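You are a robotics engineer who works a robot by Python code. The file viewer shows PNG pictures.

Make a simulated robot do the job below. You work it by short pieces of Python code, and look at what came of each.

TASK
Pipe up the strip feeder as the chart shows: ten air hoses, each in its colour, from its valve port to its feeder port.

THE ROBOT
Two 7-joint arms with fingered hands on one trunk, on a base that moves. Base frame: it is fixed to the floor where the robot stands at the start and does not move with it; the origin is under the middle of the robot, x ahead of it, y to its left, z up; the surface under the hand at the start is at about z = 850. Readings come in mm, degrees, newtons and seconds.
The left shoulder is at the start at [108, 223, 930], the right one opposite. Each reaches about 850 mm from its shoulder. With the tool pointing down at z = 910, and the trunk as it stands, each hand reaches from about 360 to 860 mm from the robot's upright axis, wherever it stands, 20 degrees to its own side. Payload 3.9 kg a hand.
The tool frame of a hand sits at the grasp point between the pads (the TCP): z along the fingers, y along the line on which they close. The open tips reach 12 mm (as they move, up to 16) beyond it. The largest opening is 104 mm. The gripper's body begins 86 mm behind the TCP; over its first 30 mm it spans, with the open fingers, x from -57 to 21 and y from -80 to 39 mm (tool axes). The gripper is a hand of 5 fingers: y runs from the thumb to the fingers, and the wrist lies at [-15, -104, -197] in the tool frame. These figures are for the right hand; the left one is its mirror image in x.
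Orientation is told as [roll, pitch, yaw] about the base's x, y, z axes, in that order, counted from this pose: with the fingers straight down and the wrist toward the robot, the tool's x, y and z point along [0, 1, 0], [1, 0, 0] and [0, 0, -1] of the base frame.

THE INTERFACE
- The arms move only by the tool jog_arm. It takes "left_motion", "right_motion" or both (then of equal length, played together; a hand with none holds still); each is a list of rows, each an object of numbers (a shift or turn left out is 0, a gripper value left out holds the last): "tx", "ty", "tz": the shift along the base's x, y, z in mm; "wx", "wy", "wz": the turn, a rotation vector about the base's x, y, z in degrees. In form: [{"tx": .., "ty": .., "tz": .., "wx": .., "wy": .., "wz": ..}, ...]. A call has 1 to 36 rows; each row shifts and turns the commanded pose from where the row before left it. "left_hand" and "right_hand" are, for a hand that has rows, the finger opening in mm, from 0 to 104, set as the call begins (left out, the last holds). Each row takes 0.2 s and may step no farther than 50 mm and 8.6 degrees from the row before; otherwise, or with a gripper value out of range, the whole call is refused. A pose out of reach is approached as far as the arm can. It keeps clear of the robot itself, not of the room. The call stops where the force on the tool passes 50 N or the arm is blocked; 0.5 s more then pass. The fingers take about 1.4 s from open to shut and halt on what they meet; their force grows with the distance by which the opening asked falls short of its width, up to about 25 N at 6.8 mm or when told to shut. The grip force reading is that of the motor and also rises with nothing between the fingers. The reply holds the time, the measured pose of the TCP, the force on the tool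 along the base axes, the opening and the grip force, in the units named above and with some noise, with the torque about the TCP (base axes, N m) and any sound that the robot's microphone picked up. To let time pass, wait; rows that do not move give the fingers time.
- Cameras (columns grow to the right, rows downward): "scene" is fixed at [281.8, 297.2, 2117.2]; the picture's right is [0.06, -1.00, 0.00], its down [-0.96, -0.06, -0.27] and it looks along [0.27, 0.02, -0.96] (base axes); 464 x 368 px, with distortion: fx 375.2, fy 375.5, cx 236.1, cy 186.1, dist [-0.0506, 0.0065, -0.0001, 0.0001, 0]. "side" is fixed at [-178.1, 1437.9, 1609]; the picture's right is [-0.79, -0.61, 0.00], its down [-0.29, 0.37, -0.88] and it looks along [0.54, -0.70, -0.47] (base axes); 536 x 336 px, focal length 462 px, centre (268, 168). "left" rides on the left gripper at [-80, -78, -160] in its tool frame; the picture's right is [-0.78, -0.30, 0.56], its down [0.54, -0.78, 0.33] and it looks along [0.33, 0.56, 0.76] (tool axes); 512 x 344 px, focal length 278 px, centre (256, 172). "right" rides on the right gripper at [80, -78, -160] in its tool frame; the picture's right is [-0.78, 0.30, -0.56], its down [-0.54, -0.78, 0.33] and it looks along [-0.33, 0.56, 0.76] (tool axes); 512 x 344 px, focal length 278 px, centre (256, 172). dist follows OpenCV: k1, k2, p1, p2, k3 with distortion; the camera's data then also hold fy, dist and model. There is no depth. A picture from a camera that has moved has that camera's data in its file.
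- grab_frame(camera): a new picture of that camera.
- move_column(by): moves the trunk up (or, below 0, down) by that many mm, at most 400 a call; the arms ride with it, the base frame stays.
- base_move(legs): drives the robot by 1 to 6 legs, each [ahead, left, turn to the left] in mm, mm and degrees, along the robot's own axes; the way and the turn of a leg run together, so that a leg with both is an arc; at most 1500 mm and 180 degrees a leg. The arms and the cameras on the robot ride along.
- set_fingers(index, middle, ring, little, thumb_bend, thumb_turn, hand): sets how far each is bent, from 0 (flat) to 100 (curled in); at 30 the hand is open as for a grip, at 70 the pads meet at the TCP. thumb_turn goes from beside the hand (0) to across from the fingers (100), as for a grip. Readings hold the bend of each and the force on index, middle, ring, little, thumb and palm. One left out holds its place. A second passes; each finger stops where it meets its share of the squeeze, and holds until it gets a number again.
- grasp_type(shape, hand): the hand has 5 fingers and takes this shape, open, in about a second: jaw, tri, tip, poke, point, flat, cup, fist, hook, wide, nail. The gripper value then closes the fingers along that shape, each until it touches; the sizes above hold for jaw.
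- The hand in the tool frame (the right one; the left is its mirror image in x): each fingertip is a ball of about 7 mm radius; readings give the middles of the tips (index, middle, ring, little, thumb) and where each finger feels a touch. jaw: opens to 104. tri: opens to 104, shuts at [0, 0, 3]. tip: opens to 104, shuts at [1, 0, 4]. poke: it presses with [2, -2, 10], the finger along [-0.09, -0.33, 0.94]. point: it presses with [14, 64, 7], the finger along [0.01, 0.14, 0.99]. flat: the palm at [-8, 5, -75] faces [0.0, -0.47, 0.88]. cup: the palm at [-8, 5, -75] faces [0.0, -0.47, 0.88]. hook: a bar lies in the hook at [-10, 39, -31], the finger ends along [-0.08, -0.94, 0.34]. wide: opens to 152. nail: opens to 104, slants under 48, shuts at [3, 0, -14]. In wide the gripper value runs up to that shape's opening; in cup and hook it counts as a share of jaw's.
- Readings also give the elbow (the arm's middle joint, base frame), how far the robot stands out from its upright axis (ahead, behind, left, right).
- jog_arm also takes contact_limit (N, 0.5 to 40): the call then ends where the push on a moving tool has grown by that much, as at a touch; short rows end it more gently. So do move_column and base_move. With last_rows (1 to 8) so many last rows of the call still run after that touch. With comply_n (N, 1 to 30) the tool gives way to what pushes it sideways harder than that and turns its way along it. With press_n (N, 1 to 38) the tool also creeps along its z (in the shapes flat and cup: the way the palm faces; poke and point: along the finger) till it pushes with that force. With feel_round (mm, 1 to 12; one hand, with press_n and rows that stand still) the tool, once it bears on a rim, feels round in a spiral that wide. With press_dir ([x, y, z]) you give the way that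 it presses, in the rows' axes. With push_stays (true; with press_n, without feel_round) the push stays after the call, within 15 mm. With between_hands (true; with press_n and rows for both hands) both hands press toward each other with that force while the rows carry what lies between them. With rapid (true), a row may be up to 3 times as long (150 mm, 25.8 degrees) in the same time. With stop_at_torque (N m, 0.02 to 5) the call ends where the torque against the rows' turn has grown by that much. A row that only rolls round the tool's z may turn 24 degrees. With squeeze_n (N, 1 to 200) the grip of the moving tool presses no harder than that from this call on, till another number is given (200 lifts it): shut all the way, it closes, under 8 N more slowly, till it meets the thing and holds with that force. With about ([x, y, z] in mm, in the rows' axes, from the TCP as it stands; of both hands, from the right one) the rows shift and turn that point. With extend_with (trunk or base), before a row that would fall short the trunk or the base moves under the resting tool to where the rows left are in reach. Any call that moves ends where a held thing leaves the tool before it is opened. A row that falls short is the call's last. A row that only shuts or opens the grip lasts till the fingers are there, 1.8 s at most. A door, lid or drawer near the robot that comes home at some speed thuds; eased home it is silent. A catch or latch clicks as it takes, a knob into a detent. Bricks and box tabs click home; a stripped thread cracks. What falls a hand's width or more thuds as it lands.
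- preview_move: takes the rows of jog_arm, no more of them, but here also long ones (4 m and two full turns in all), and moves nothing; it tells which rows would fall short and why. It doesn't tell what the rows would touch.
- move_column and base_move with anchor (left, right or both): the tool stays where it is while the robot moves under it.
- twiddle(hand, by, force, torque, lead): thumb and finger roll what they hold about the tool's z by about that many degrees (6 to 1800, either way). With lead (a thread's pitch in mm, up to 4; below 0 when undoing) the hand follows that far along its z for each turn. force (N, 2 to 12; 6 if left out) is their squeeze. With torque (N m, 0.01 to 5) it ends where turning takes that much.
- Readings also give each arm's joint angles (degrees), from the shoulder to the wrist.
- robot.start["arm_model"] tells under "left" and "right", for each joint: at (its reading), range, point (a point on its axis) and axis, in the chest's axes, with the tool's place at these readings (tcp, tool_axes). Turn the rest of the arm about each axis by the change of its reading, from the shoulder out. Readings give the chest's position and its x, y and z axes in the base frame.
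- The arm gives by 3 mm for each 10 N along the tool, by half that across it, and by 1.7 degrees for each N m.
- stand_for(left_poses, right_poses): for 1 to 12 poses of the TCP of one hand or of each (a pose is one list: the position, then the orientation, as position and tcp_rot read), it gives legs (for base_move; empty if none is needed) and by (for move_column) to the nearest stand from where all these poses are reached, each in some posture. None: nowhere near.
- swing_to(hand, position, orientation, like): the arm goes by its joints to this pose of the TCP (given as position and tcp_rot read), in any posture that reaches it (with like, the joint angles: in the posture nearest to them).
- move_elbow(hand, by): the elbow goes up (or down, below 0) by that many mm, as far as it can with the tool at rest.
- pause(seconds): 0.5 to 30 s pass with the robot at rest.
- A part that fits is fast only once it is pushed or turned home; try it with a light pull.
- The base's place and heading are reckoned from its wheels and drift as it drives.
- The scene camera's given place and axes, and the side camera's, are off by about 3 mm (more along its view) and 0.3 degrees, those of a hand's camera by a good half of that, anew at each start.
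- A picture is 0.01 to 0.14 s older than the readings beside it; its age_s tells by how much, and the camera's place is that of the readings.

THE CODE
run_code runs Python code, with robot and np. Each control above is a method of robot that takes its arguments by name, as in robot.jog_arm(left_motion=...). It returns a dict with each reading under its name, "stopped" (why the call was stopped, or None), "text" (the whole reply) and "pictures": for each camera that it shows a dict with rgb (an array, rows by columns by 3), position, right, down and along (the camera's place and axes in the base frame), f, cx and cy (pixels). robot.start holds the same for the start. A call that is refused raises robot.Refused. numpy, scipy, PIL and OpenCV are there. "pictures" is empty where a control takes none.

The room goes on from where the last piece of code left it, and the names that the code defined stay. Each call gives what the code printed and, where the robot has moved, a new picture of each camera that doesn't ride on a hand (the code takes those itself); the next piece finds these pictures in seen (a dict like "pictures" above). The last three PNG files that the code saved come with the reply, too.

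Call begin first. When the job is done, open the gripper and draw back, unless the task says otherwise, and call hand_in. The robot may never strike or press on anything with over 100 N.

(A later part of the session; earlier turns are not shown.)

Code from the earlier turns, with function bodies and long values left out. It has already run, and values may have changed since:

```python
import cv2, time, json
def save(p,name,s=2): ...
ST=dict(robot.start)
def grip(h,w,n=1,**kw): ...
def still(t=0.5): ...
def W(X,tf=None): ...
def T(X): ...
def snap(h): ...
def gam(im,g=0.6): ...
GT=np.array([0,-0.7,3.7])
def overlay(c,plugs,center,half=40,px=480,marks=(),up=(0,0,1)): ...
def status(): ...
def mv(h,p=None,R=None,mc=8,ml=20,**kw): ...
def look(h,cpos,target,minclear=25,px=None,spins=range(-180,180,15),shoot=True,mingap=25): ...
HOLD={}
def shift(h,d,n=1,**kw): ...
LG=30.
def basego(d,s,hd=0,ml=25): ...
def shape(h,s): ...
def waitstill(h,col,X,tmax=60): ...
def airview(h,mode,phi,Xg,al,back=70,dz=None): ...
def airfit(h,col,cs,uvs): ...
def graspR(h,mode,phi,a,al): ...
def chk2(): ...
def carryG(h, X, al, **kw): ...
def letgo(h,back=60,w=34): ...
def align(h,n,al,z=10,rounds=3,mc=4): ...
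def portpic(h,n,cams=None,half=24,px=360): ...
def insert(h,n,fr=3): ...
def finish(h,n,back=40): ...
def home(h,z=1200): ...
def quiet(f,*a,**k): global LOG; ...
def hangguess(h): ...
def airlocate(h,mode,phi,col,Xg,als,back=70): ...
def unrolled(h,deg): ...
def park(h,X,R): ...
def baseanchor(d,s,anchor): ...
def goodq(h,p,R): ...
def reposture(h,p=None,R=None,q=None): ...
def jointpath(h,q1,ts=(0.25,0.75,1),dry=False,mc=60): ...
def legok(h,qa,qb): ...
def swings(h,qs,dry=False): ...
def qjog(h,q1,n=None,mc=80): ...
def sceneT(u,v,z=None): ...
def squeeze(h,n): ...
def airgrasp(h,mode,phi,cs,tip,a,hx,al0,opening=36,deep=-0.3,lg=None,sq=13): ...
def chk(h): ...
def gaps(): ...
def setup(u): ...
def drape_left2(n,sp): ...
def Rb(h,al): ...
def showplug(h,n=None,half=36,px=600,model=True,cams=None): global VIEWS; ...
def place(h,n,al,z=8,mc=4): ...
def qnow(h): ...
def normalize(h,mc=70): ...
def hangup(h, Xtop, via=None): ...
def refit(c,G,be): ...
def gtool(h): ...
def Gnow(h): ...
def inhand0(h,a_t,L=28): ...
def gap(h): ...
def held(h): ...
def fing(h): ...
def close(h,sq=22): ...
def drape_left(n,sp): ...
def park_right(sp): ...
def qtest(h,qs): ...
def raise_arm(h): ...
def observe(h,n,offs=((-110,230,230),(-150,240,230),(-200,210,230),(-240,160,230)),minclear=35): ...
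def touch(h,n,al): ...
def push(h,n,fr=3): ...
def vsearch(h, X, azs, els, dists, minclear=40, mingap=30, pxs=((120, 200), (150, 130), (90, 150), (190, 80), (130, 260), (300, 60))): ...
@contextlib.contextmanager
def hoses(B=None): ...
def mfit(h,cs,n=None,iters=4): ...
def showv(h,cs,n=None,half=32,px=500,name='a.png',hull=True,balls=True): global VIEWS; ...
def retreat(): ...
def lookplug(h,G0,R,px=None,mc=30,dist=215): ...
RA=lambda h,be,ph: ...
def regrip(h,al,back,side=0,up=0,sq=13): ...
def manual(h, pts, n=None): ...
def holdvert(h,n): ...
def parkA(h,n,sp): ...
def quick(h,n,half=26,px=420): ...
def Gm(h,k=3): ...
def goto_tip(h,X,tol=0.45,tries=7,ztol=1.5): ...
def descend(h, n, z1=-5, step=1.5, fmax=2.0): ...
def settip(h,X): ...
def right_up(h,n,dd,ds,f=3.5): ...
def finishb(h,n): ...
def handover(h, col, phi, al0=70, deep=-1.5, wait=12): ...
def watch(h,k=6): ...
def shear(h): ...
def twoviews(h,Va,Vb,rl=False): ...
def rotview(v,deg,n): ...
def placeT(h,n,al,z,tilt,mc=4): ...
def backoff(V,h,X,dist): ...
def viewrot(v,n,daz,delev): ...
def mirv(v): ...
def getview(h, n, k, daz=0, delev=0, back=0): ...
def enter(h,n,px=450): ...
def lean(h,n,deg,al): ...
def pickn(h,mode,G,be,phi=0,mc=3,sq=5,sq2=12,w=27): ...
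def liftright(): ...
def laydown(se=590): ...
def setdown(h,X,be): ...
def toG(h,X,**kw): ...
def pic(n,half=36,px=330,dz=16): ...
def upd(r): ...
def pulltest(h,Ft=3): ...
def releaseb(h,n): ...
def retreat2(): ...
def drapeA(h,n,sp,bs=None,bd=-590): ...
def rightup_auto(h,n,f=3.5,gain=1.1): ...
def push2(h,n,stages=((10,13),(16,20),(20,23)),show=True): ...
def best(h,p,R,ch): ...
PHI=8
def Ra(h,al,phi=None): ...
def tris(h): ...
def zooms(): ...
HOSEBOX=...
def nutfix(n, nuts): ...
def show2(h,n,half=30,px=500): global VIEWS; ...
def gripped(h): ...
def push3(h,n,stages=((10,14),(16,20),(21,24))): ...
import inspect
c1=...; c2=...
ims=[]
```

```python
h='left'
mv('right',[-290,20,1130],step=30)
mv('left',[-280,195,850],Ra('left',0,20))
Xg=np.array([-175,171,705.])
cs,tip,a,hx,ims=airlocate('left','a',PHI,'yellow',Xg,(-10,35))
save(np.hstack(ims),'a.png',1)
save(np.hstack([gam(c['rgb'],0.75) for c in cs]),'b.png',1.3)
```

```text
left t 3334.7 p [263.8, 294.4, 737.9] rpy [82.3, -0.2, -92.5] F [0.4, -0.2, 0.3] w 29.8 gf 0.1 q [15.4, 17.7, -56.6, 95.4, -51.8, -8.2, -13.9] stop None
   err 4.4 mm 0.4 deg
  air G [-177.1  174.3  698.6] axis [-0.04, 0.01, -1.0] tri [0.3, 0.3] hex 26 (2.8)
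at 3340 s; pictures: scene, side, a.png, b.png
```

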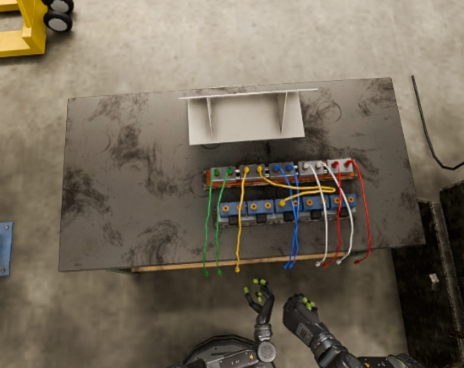

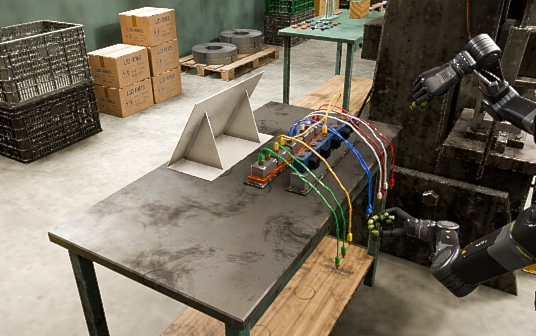

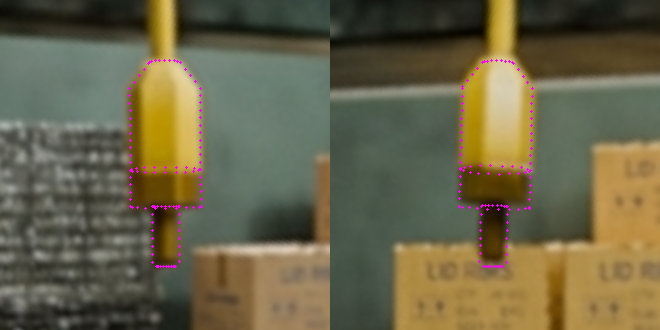

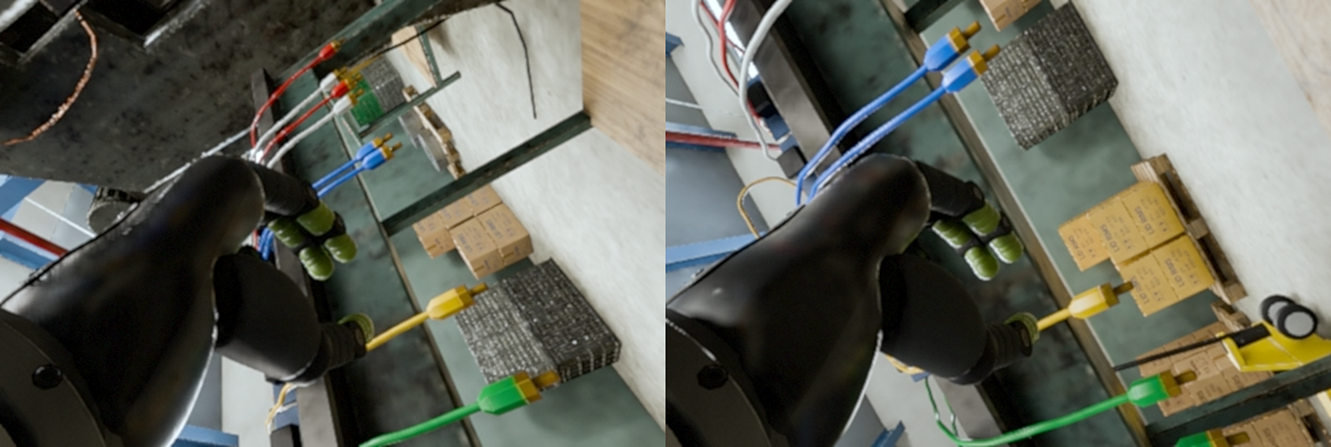

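```python
ok,ims=airgrasp('left','a',PHI,cs,tip,a,hx,5,opening=34,deep=0,lg=28.5,sq=12)
save(np.hstack(ims),'a.png',1);print(ok,Gnow(h))
if ok:
    for X,al in [((-210,174,770),0),((-230,180,900),0),((-215,240,990),5),((-190,350,990),15),((-190,385,920),15)]:
        carryG(h,X,al,step=25);chk(h);print(X,ST['left_force'])
zooms()
```

```text
al -4 correction [0.5 1.2 0.3]
  gap 5.1 gf 12.3 ff [0.1, 0.1, 0.0, 0.1, 0.1, 0.0] tips [-8.4, 1.5, 4.4] [9.5, 0.7, 2.8] [0.2, -3.8, 2.1] G [-177.8  174.5  697.9] F [0.3, 0.4, -0.6]
False [-177.8  174.5  697.9]
at 3352 s; pictures: scene, side, a.png, z.png
```

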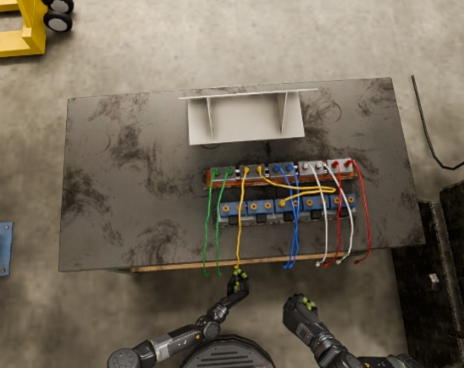

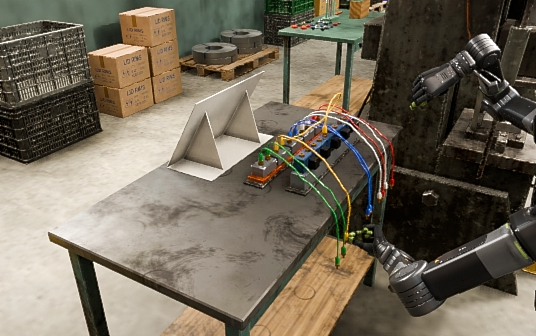

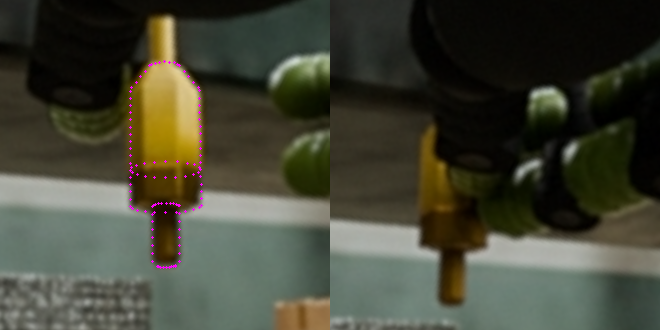

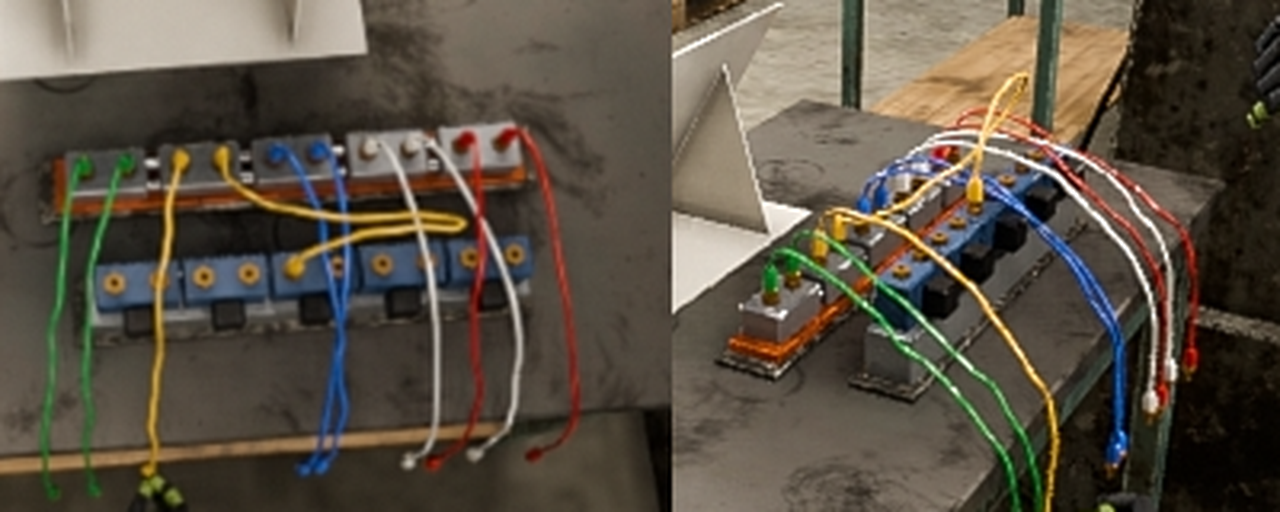

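```python
print(GT,LG,PHI)
shift(h,[-40,0,0],8,grip=34)
cs,tip,a,hx,ims=airlocate('left','a',PHI,'yellow',np.array([-177,174,699.]),(-10,35))
ims=[gam(overlay(c,[],tip-22*a,half=30,px=500)['ov'],0.8) for c in cs]
save(np.hstack(ims),'a.png',1)
```

```text
[ 0.  -0.7  3.7] 30.0 8
  air G [-177.7  175.2  698.5] axis [-0.05, 0.01, -1.0] tri [0.0, 0.0] hex 30 (2.9)
at 3365 s; pictures: scene, side, a.png
```

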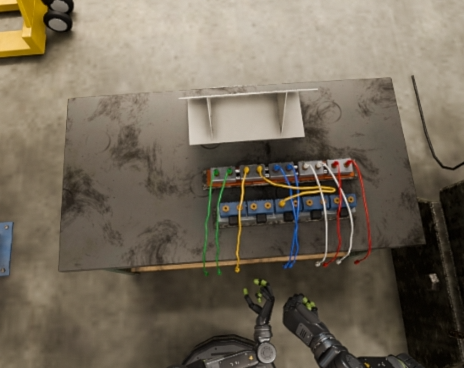

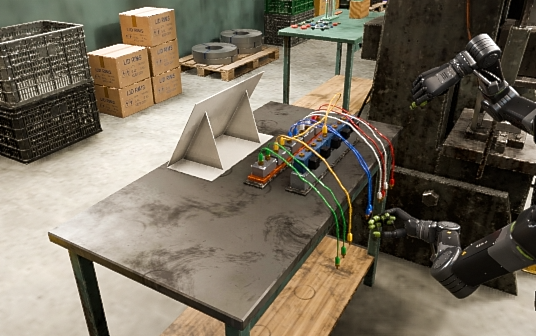

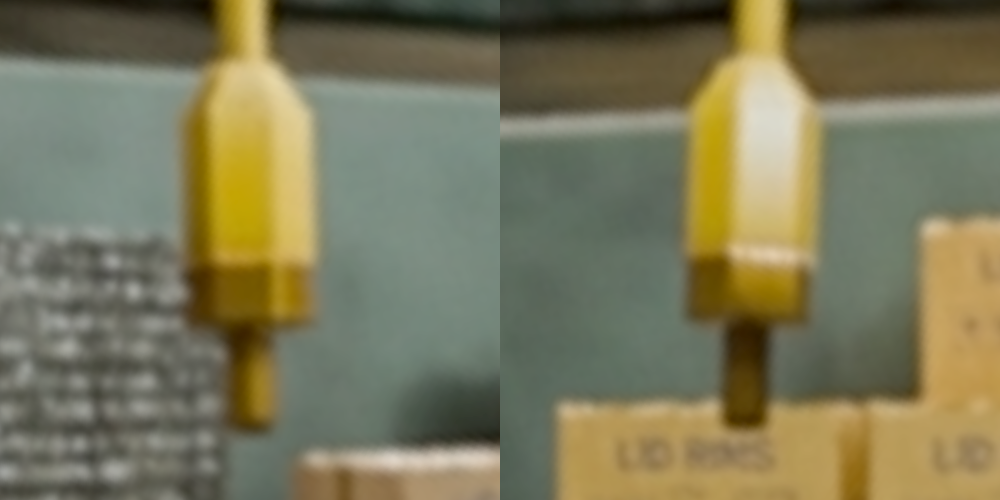

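```python
ok,ims=airgrasp('left','a',PHI,cs,tip,a,hx,5,opening=34,deep=2,lg=28.5,sq=12)
save(np.hstack(ims),'a.png',1);print(ok,Gnow(h))
if ok:
    for X,al in [((-210,174,770),0),((-230,180,900),0),((-215,240,990),5),((-190,350,990),15),((-190,385,920),15)]:
        carryG(h,X,al,step=25);chk(h);print(X,ST['left_force'])
zooms()
```

```text
al 0 correction [0.4 1.1 0.4]
  gap 24.3 gf 12.2 ff [5.8, 5.7, 0.0, 0.0, 11.5, 0.0] tips [-8.8, 9.1, 3.1] [8.2, 9.2, 3.4] [1.1, -15.1, 3.8] G [-175.4  178.9  698.2] F [0.0, -1.4, 0.4]
True [-175.4  178.9  698.2]
(-210, 174, 770) [-0.2, -1.1, -0.7]
(-230, 180, 900) [-0.4, -1.0, -0.1]
(-215, 240, 990) [-0.3, 0.6, -0.2]
(-190, 350, 990) [0.3, 0.3, -0.6]
(-190, 385, 920) [0.4, 0.1, 0.4]
at 3381 s; pictures: scene, side, a.png, z.png
```

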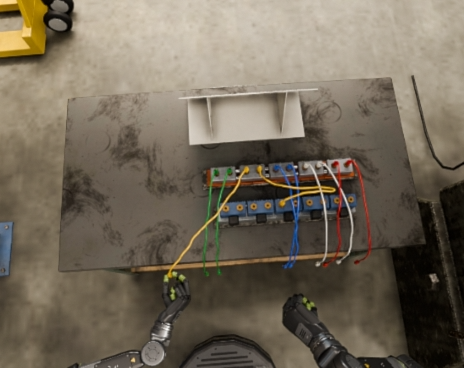

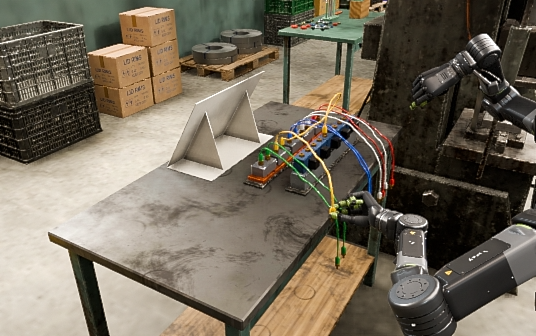

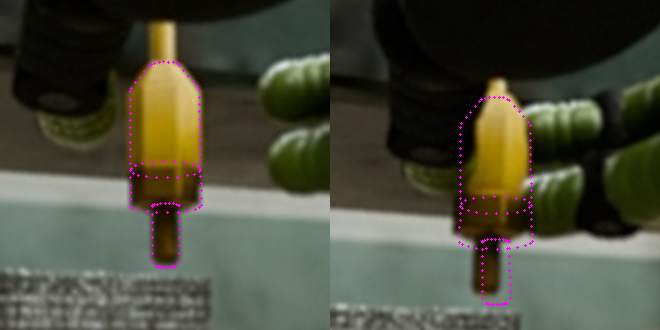

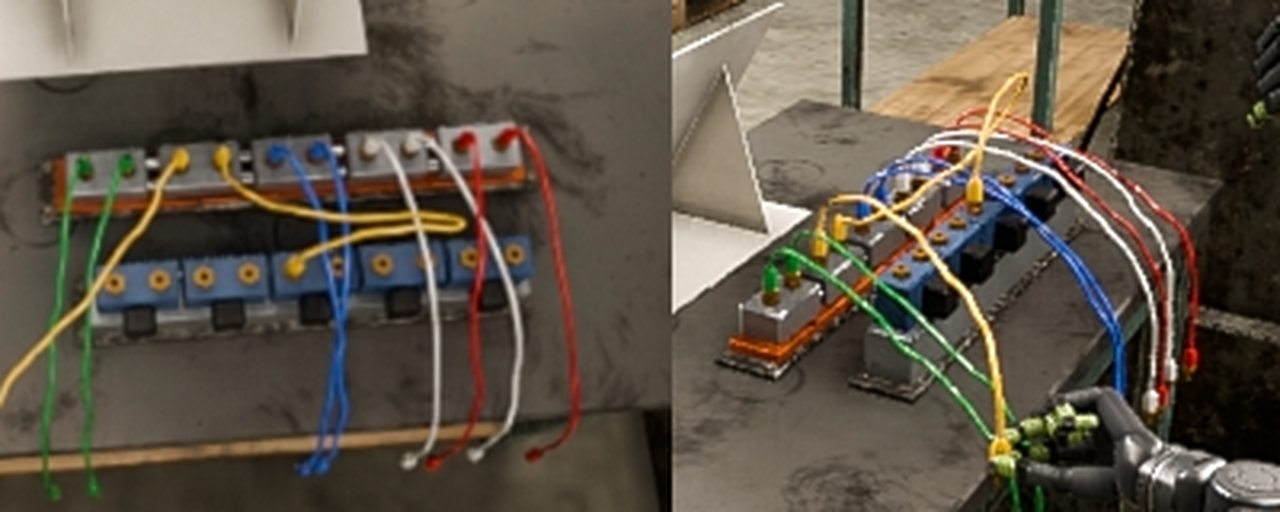

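```python
for X,al in [((-180,390,870),15),((-175,390,835),15),((-172,390,815),15)]:
    carryG(h,X,al,step=15);chk(h);still();print(X,ST['left_force'])
    if np.linalg.norm(ST['left_force'])>3: break
zooms()
```

```text
(-180, 390, 870) [0.0, -0.7, -0.5]
(-175, 390, 835) [-0.2, 0.4, -0.7]
(-172, 390, 815) [-0.5, -0.9, -0.2]
at 3386 s; pictures: scene, side, z.png
```

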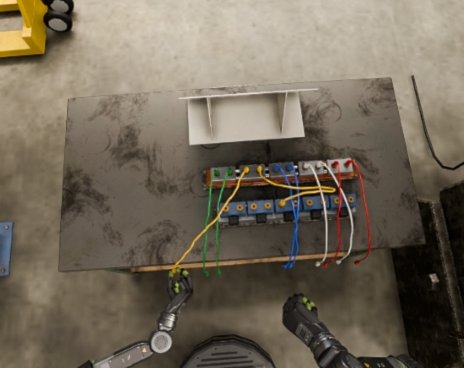

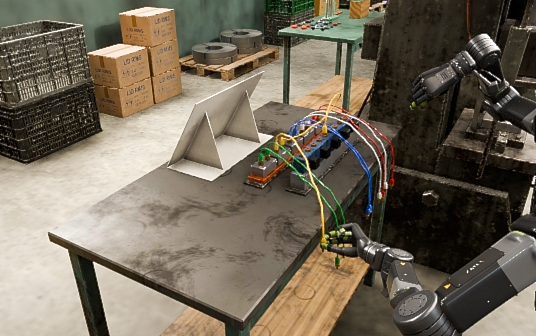

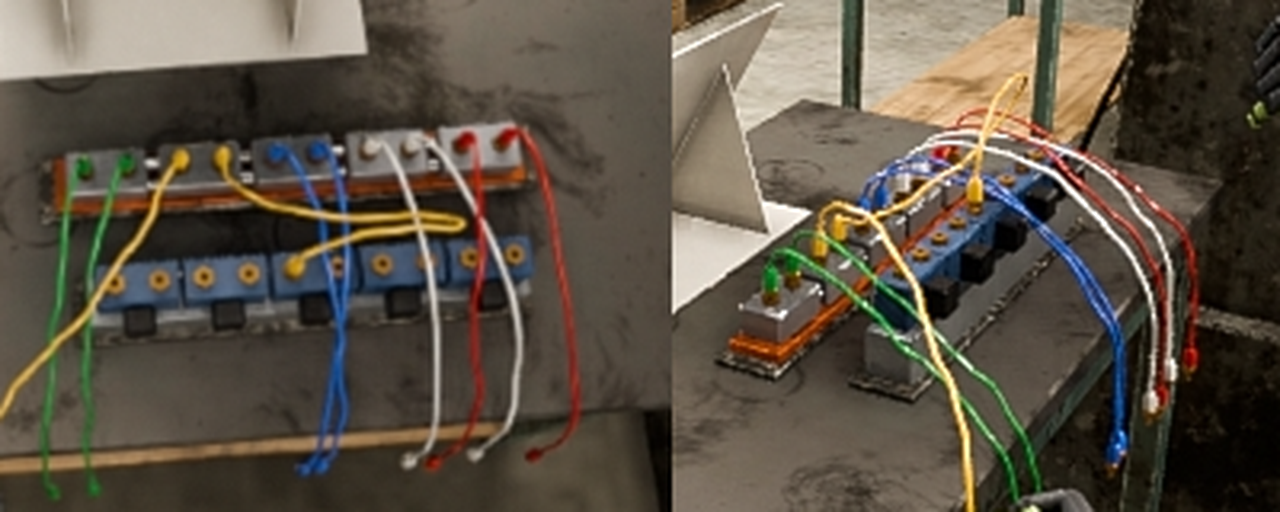

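```python
for X,al in [((-170,415,830),15),((-168,440,835),15),((-168,440,815),15)]:
    carryG(h,X,al,step=15);chk(h);still();print(X,ST['left_force'])
    if np.linalg.norm(ST['left_force'])>2.5: break
zooms()
```

```text
(-170, 415, 830) [-0.1, 0.1, -0.2]
(-168, 440, 835) [0.3, -0.2, -0.6]
(-168, 440, 815) [0.8, -0.1, 0.2]
at 3390 s; pictures: scene, side, z.png
```

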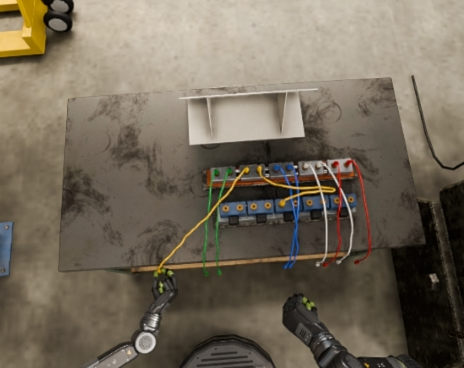

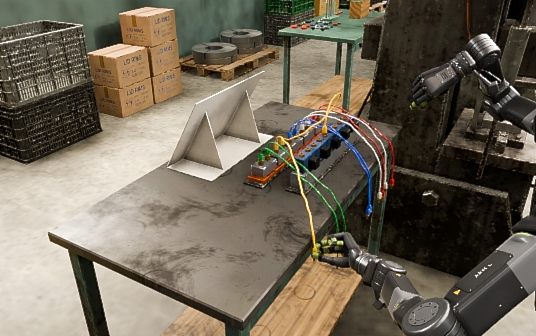

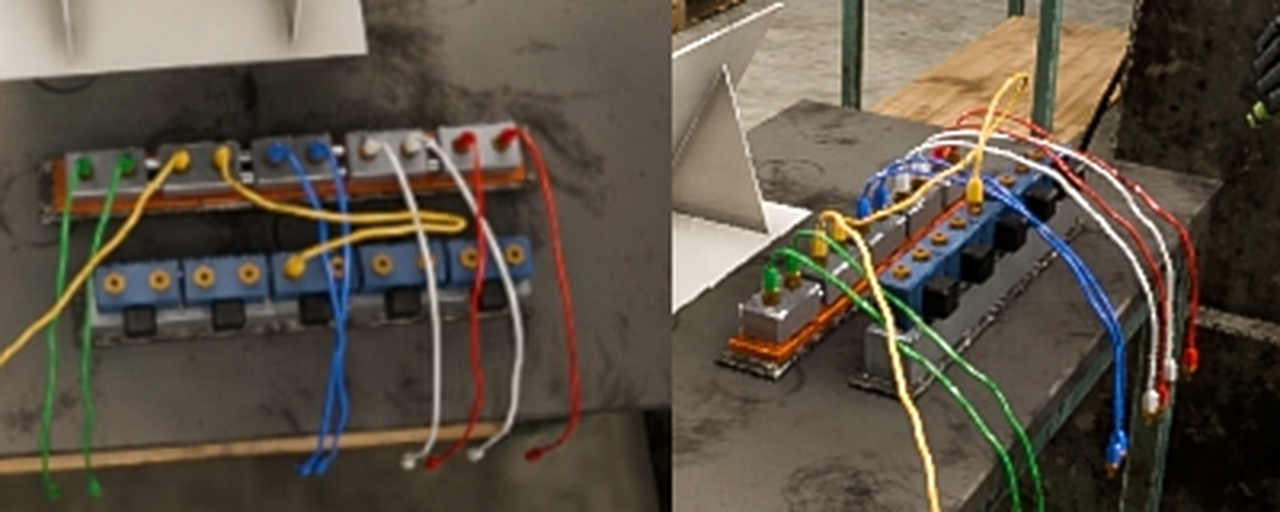

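```python
for X,al in [((-166,432,800),15),((-165,425,785),15)]:
    carryG(h,X,al,step=10);chk(h);still();print(X,ST['left_force'])
    if np.linalg.norm(ST['left_force'])>2.0: break
grip(h,36);HOLD[h]=None
shift(h,[-60,-16,0],4);still(2)
zooms()
```

```text
(-166, 432, 800) [0.1, 0.4, -1.0]
(-165, 425, 785) [0.1, -0.2, 0.6]
at 3398 s; pictures: scene, side, z.png
```

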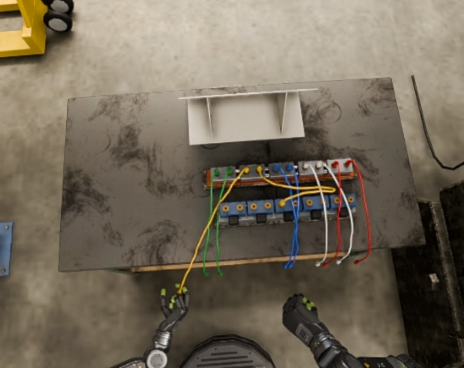

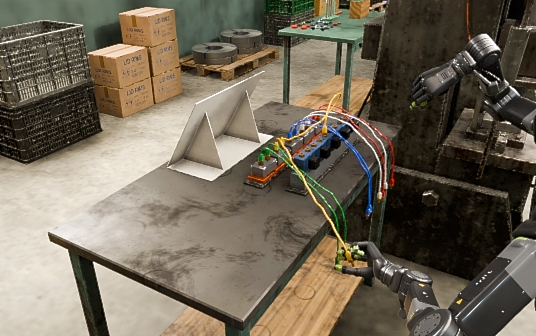

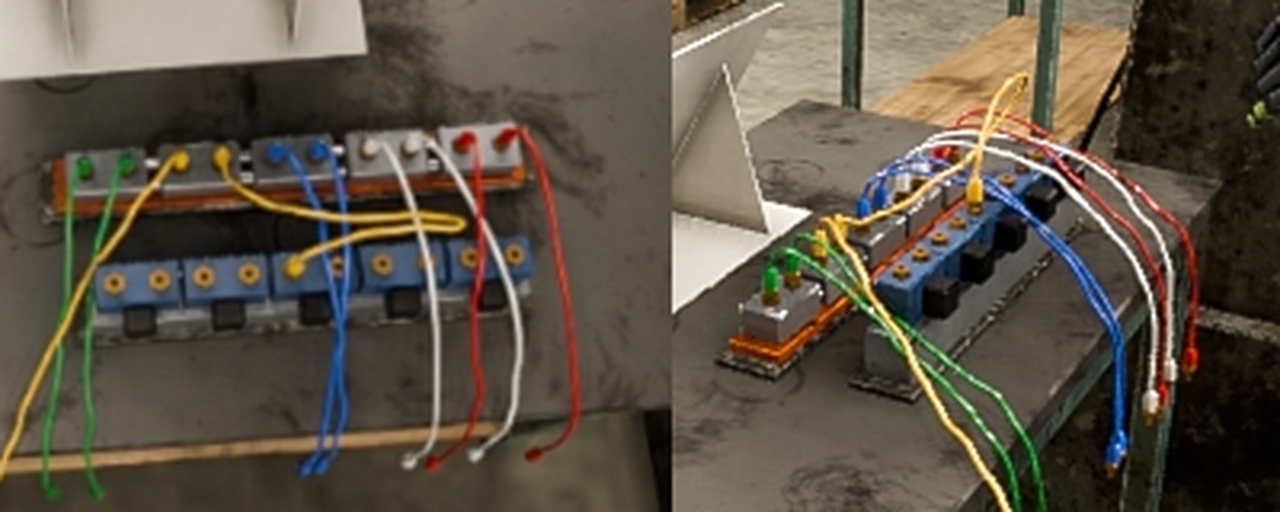

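```python
c=snap('left');print(ST['left_force'],tris(h),Gnow(h),ST['left_fingertips'])
v=overlay(c,[],W(Gnow(h)),half=70,px=600)['ov']
sc=robot.grab_frame(camera='side')['pictures']['side']['rgb'][215:295,305:385]
s2=robot.grab_frame(camera='scene')['pictures']['scene']['rgb'][260:330,140:210]
save(np.hstack([gam(v,0.7),cv2.resize(sc,(600,600),interpolation=cv2.INTER_CUBIC),cv2.resize(s2,(600,600),interpolation=cv2.INTER_CUBIC)]),'a.png',1)
```

```text
[0.3, -1.0, 0.9] ([[-9.3, 25.1, 4.0], [9.3, 24.7, 3.6], [-0.5, -26.1, 2.9]], [0.1, 0.0, 0.1]) [-226.   408.5  783.9] [[-9.3, 25.1, 4.0], [9.3, 24.7, 3.6], [25.4, -7.1, -55.1], [35.5, -8.1, -61.8], [-0.5, -26.1, 2.9]]
at 3398 s; pictures: a.png
```

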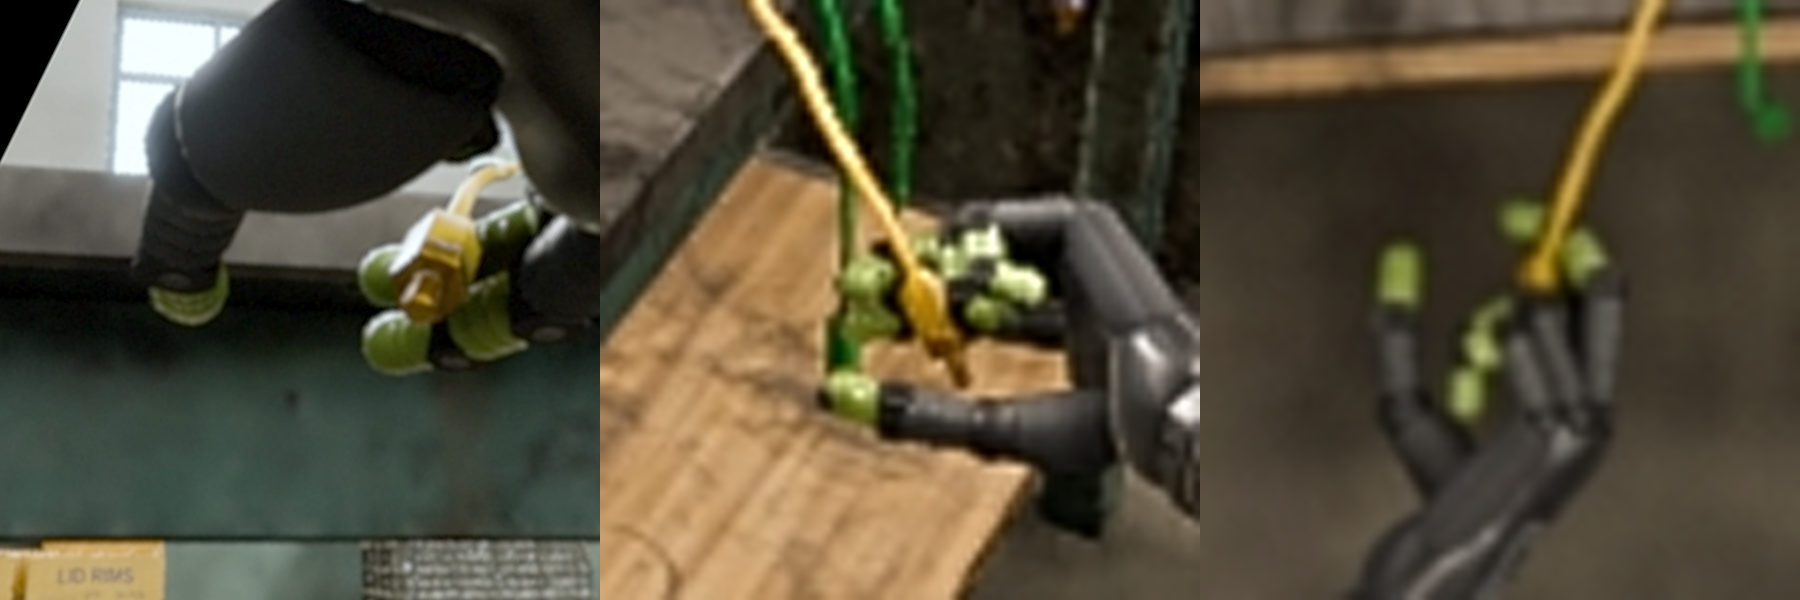

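```python
grip(h,75)
shift(h,[35,-25,-15],5,contact_limit=3);print(ST['left_force'],Gnow(h))
shift(h,[0,-15,-110],12,contact_limit=3);print(ST['left_force'],Gnow(h))
still(1)
c=snap('left')
v=overlay(c,[],W(Gnow(h)+[0,0,30]),half=90,px=600)['ov']
sc=robot.grab_frame(camera='side')['pictures']['side']['rgb'][215:315,295:395]
save(np.hstack([gam(v,0.7),cv2.resize(sc,(600,600),interpolation=cv2.INTER_CUBIC)]),'a.png',1)
```

```text
[-0.6, 0.4, -0.3] [-189.5  382.3  771. ]
[-0.5, 0.5, 0.7] [-188.7  368.1  658.1]
at 3408 s; pictures: scene, side, a.png
```

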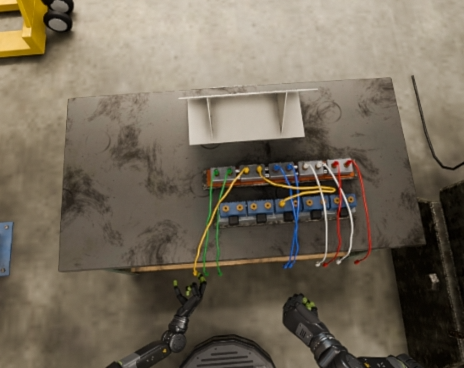

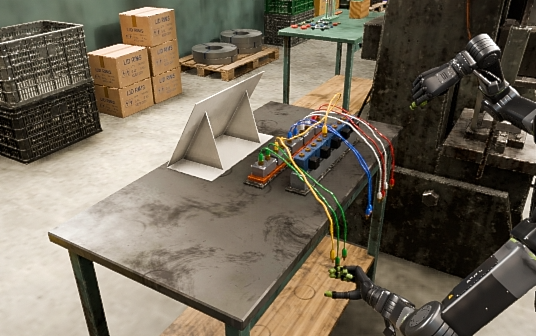

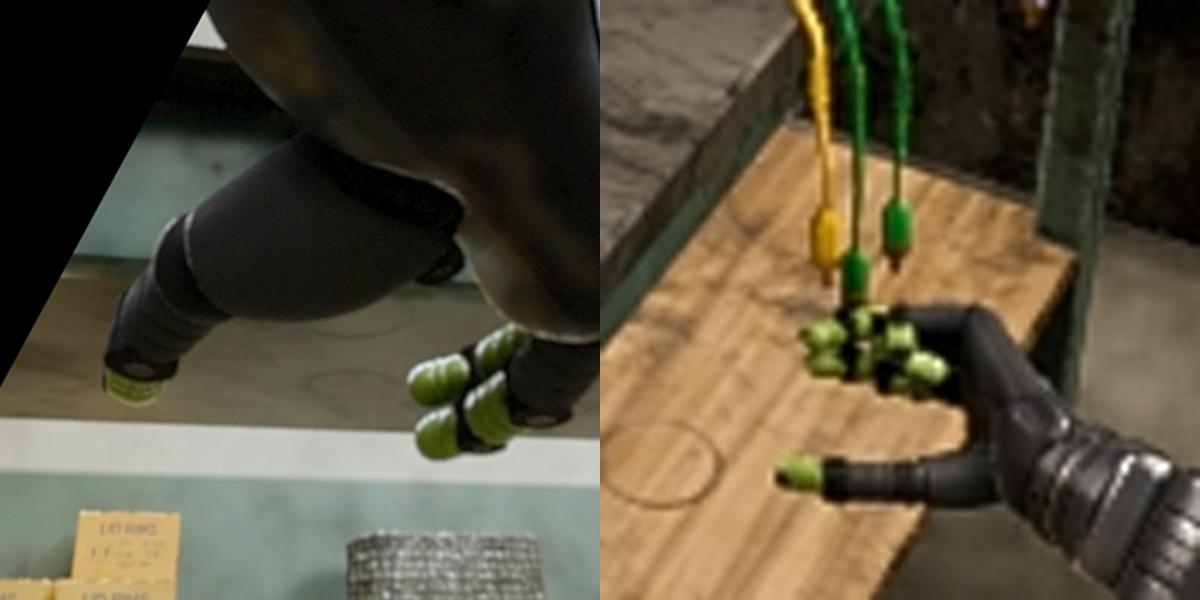

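```python
shift(h,[-90,0,0],4)
mv('left',[-285,380,900],Ra('left',10,20),grip=34,step=30)
mv('left',[-280,420,1060],Ra('left',0,45),step=30)
shape('right','tri');grip('right',34)
mv('right',[-280,130,1050],Ra('right',0,45),step=30)
mv('right',[-285,170,850],Ra('right',-10,20),step=30)
status()
```

```text
left t 3411.5 p [226.8, 483.6, 898.3] rpy [70.0, -0.3, -73.0] F [0.7, -0.4, 0.1] w 33.0 gf 0.1 q [58.1, 57.4, -87.7, 139.2, -17.7, -53.7, 5.4] stop None
   err 4.1 mm 0.4 deg
left [-284.   419.9 1060. ] elbow [-558.2  783.3 1148.6] hand (239.1, 'table', 0) links (407, 'table', 7) q [103  69 -80 132  85 -48 -35]
right [-282.9  167.1  849.7] elbow [-618.3 -169.4  877.2] hand (123.7, 'table', 0) links (309, 'table', 7) q [ 16  41 -50 133 -15 -46 -26]
at 3422 s; pictures: scene, side
```

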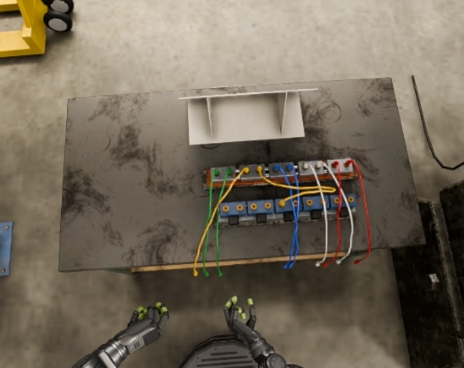

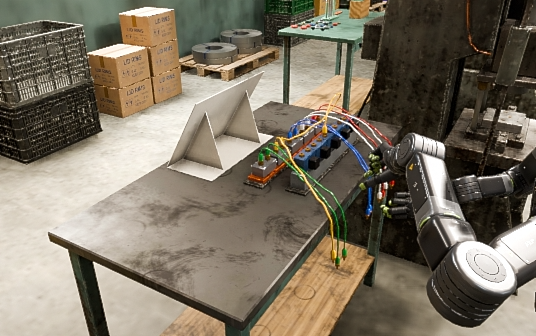

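```python
basego(-735,10)
h='right';status()
Xg=np.array([-175,-124,705.])
cs,tip,a,hx,ims=airlocate('right','a',PHI,'white',Xg,(0,-45))
save(np.hstack(ims),'a.png',1)
save(np.hstack([gam(c['rgb'],0.75) for c in cs]),'b.png',1.5);status()
```

```text
base [-731.8   16.2    0.3] up 167.0
left [-295.6  173.7 1060.6] elbow [-572.3  539.  1147.4] hand (246.1, 'table', 0) links (414, 'table', 7) q [103  69 -80 132  85 -49 -35]
right [-295.3  -79.3  849.5] elbow [-632.1 -411.9  875.8] hand (136.0, 'table', 0) links (122, 'guard', 0) q [ 16  41 -50 133 -15 -45 -26]
  air G [-175.8 -121.8  703.4] axis [-0.06, -0.03, -1.0] tri [0.3, 0.3] hex 12 (3.8)
left [-295.   175.1 1060.5] elbow [-568.4  536.3 1148.4] hand (245.7, 'table', 0) links (414, 'table', 7) q [104  69 -80 132  85 -49 -35]
right [-226.4  -69.7  735.1] elbow [-657.1 -218.   799.5] hand (70.0, 'apron', 0) links (268, 'table', 7) q [ 10   4 -44  89 -76 -52   0]
at 3430 s; pictures: scene, side, a.png, b.png
```

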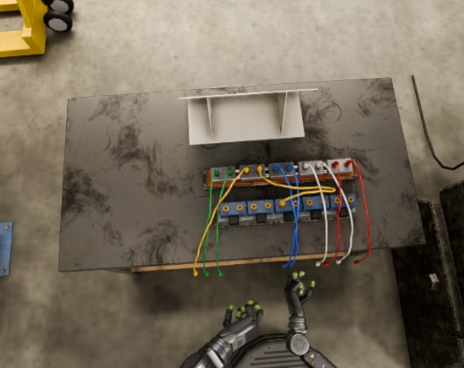

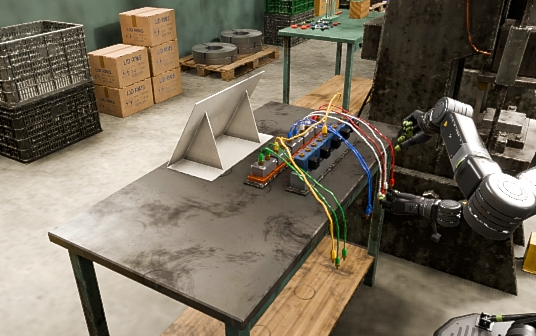

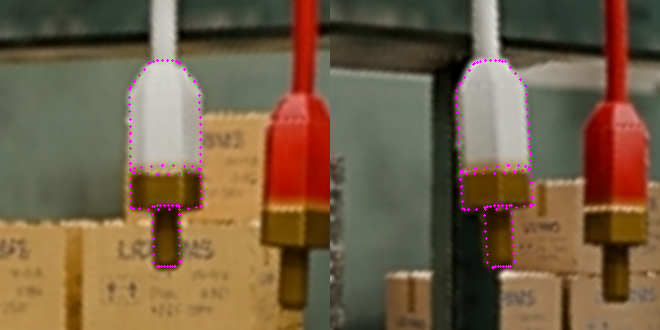

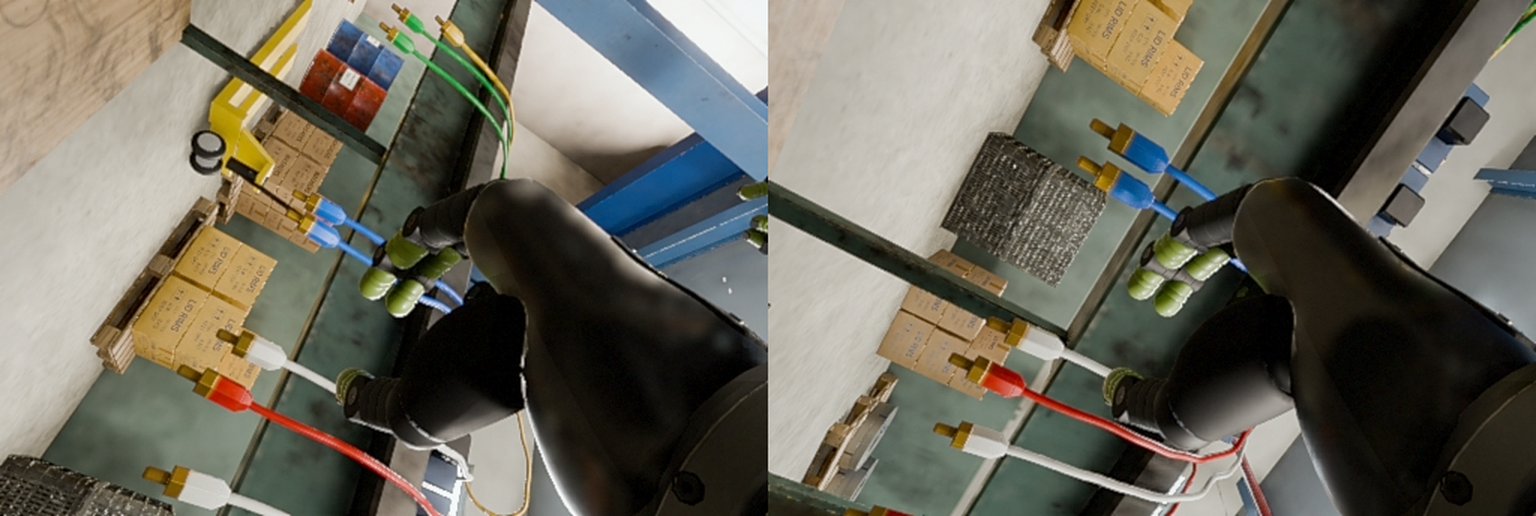

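```python
ok,ims=airgrasp('right','a',PHI,cs,tip,a,hx,-15,opening=29,deep=1.5,lg=29,sq=12)
save(np.hstack(ims),'a.png',1);print(ok,Gnow(h))
save(gam(snap(h)['rgb'],0.7),'b.png',1.6)
```

```text
al -18 correction [-0.1  1.1  0.1]
  gap 23.7 gf 12.0 ff [5.7, 6.1, 0.0, 0.0, 11.6, 0.1] tips [8.9, 9.9, 4.2] [-7.6, 9.7, 4.6] [-0.4, -13.8, 3.1] G [-174.3 -122.1  701.9] F [0.0, 0.8, 0.6]
True [-174.3 -122.1  701.9]
at 3440 s; pictures: scene, side, a.png, b.png
```

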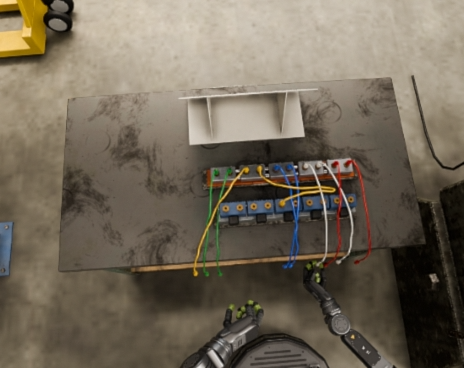

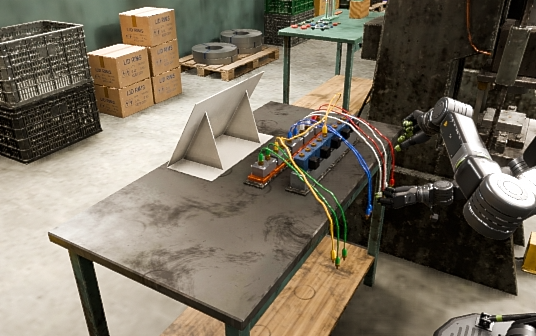

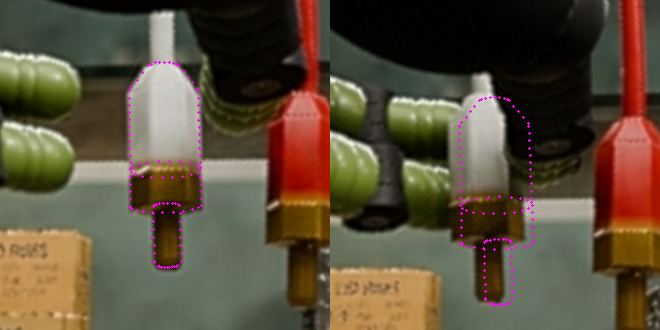

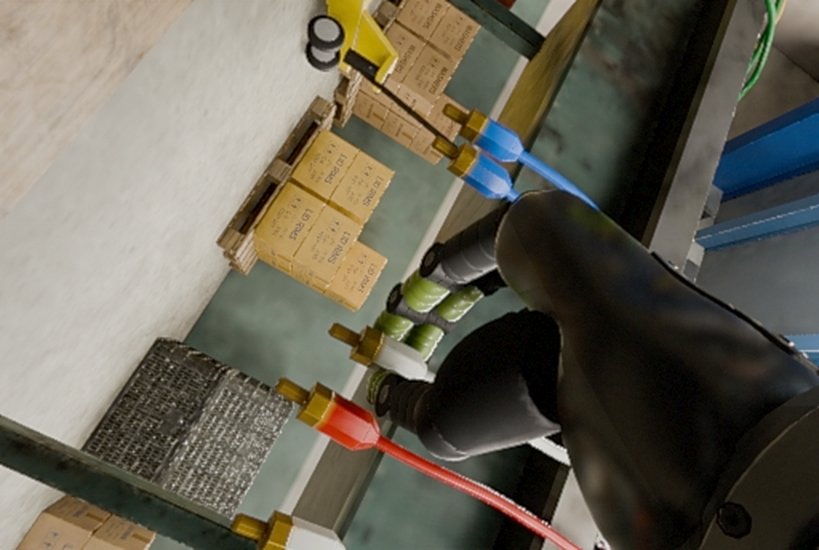

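```python
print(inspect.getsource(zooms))
for X,al in [((-210,-112,770),-15),((-230,-110,900),-10),((-220,-120,1020),-10)]:
    carryG(h,X,al,step=25);chk(h);print(X,ST[h+'_force'])
status()
Sc=robot.grab_frame(camera='scene')['pictures']['scene'];Sd=robot.grab_frame(camera='side')['pictures']['side']
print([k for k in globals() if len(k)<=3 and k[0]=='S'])
zooms()
```

```text
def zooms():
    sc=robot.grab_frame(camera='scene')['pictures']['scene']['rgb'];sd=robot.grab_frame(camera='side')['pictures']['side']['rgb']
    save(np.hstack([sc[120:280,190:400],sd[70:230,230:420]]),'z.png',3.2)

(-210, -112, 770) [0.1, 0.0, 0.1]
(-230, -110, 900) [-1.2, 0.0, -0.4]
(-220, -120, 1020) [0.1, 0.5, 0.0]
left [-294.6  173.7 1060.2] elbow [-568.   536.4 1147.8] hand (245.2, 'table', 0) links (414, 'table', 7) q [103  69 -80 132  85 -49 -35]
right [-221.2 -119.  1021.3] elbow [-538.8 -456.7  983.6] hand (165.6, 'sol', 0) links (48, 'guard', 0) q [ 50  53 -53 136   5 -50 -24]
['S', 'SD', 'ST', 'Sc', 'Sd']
at 3444 s; pictures: scene, side, z.png
```

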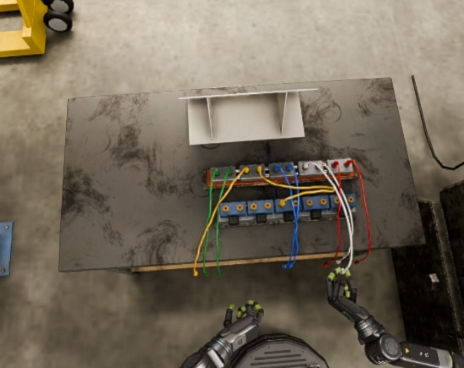

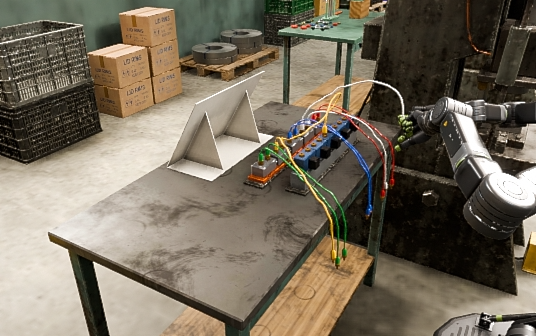

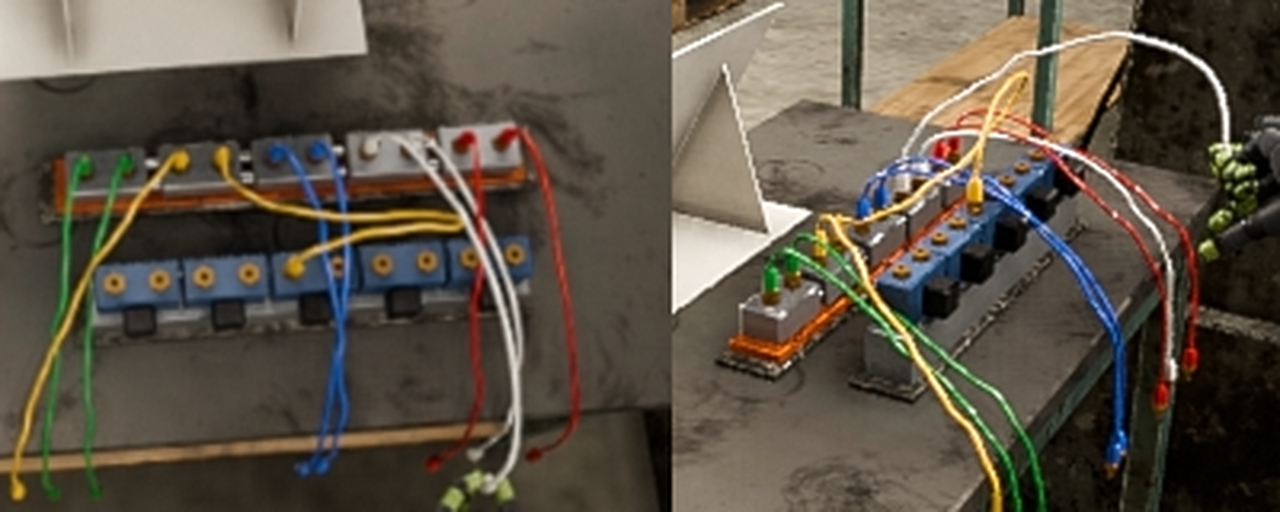

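```python
mv('left',[-290,260,1080],step=30)
carryG(h,(-150,-100,1140),-10,step=25);chk(h);print(ST[h+'_force'])
basego(-722,118);chk(h);print(Gnow(h),ST[h+'_force'])
carryG(h,(-70,40,1170),0,step=25);chk(h);print(ST[h+'_force'])
status();zooms()
```

```text
[-0.2, -0.4, -0.4]
base [-722.7  117.1    0.2] up 167.0
[-139.9    4.1 1139.8] [0.0, 0.7, 0.4]
[0.4, 0.0, -0.7]
left [-279.6  364.5 1079.1] elbow [-625.   657.9 1136.1] hand (253.0, 'table', 0) links (420, 'table', 7) q [102  81 -76 125 104 -51 -60]
right [ -72.8   41.  1170. ] elbow [-423.2 -290.6 1080.8] hand (166.2, 'plug6', 5) links (215, 'guard', 0) q [ 83  38 -58 101  48 -39 -51]
at 3451 s; pictures: scene, side, z.png
```

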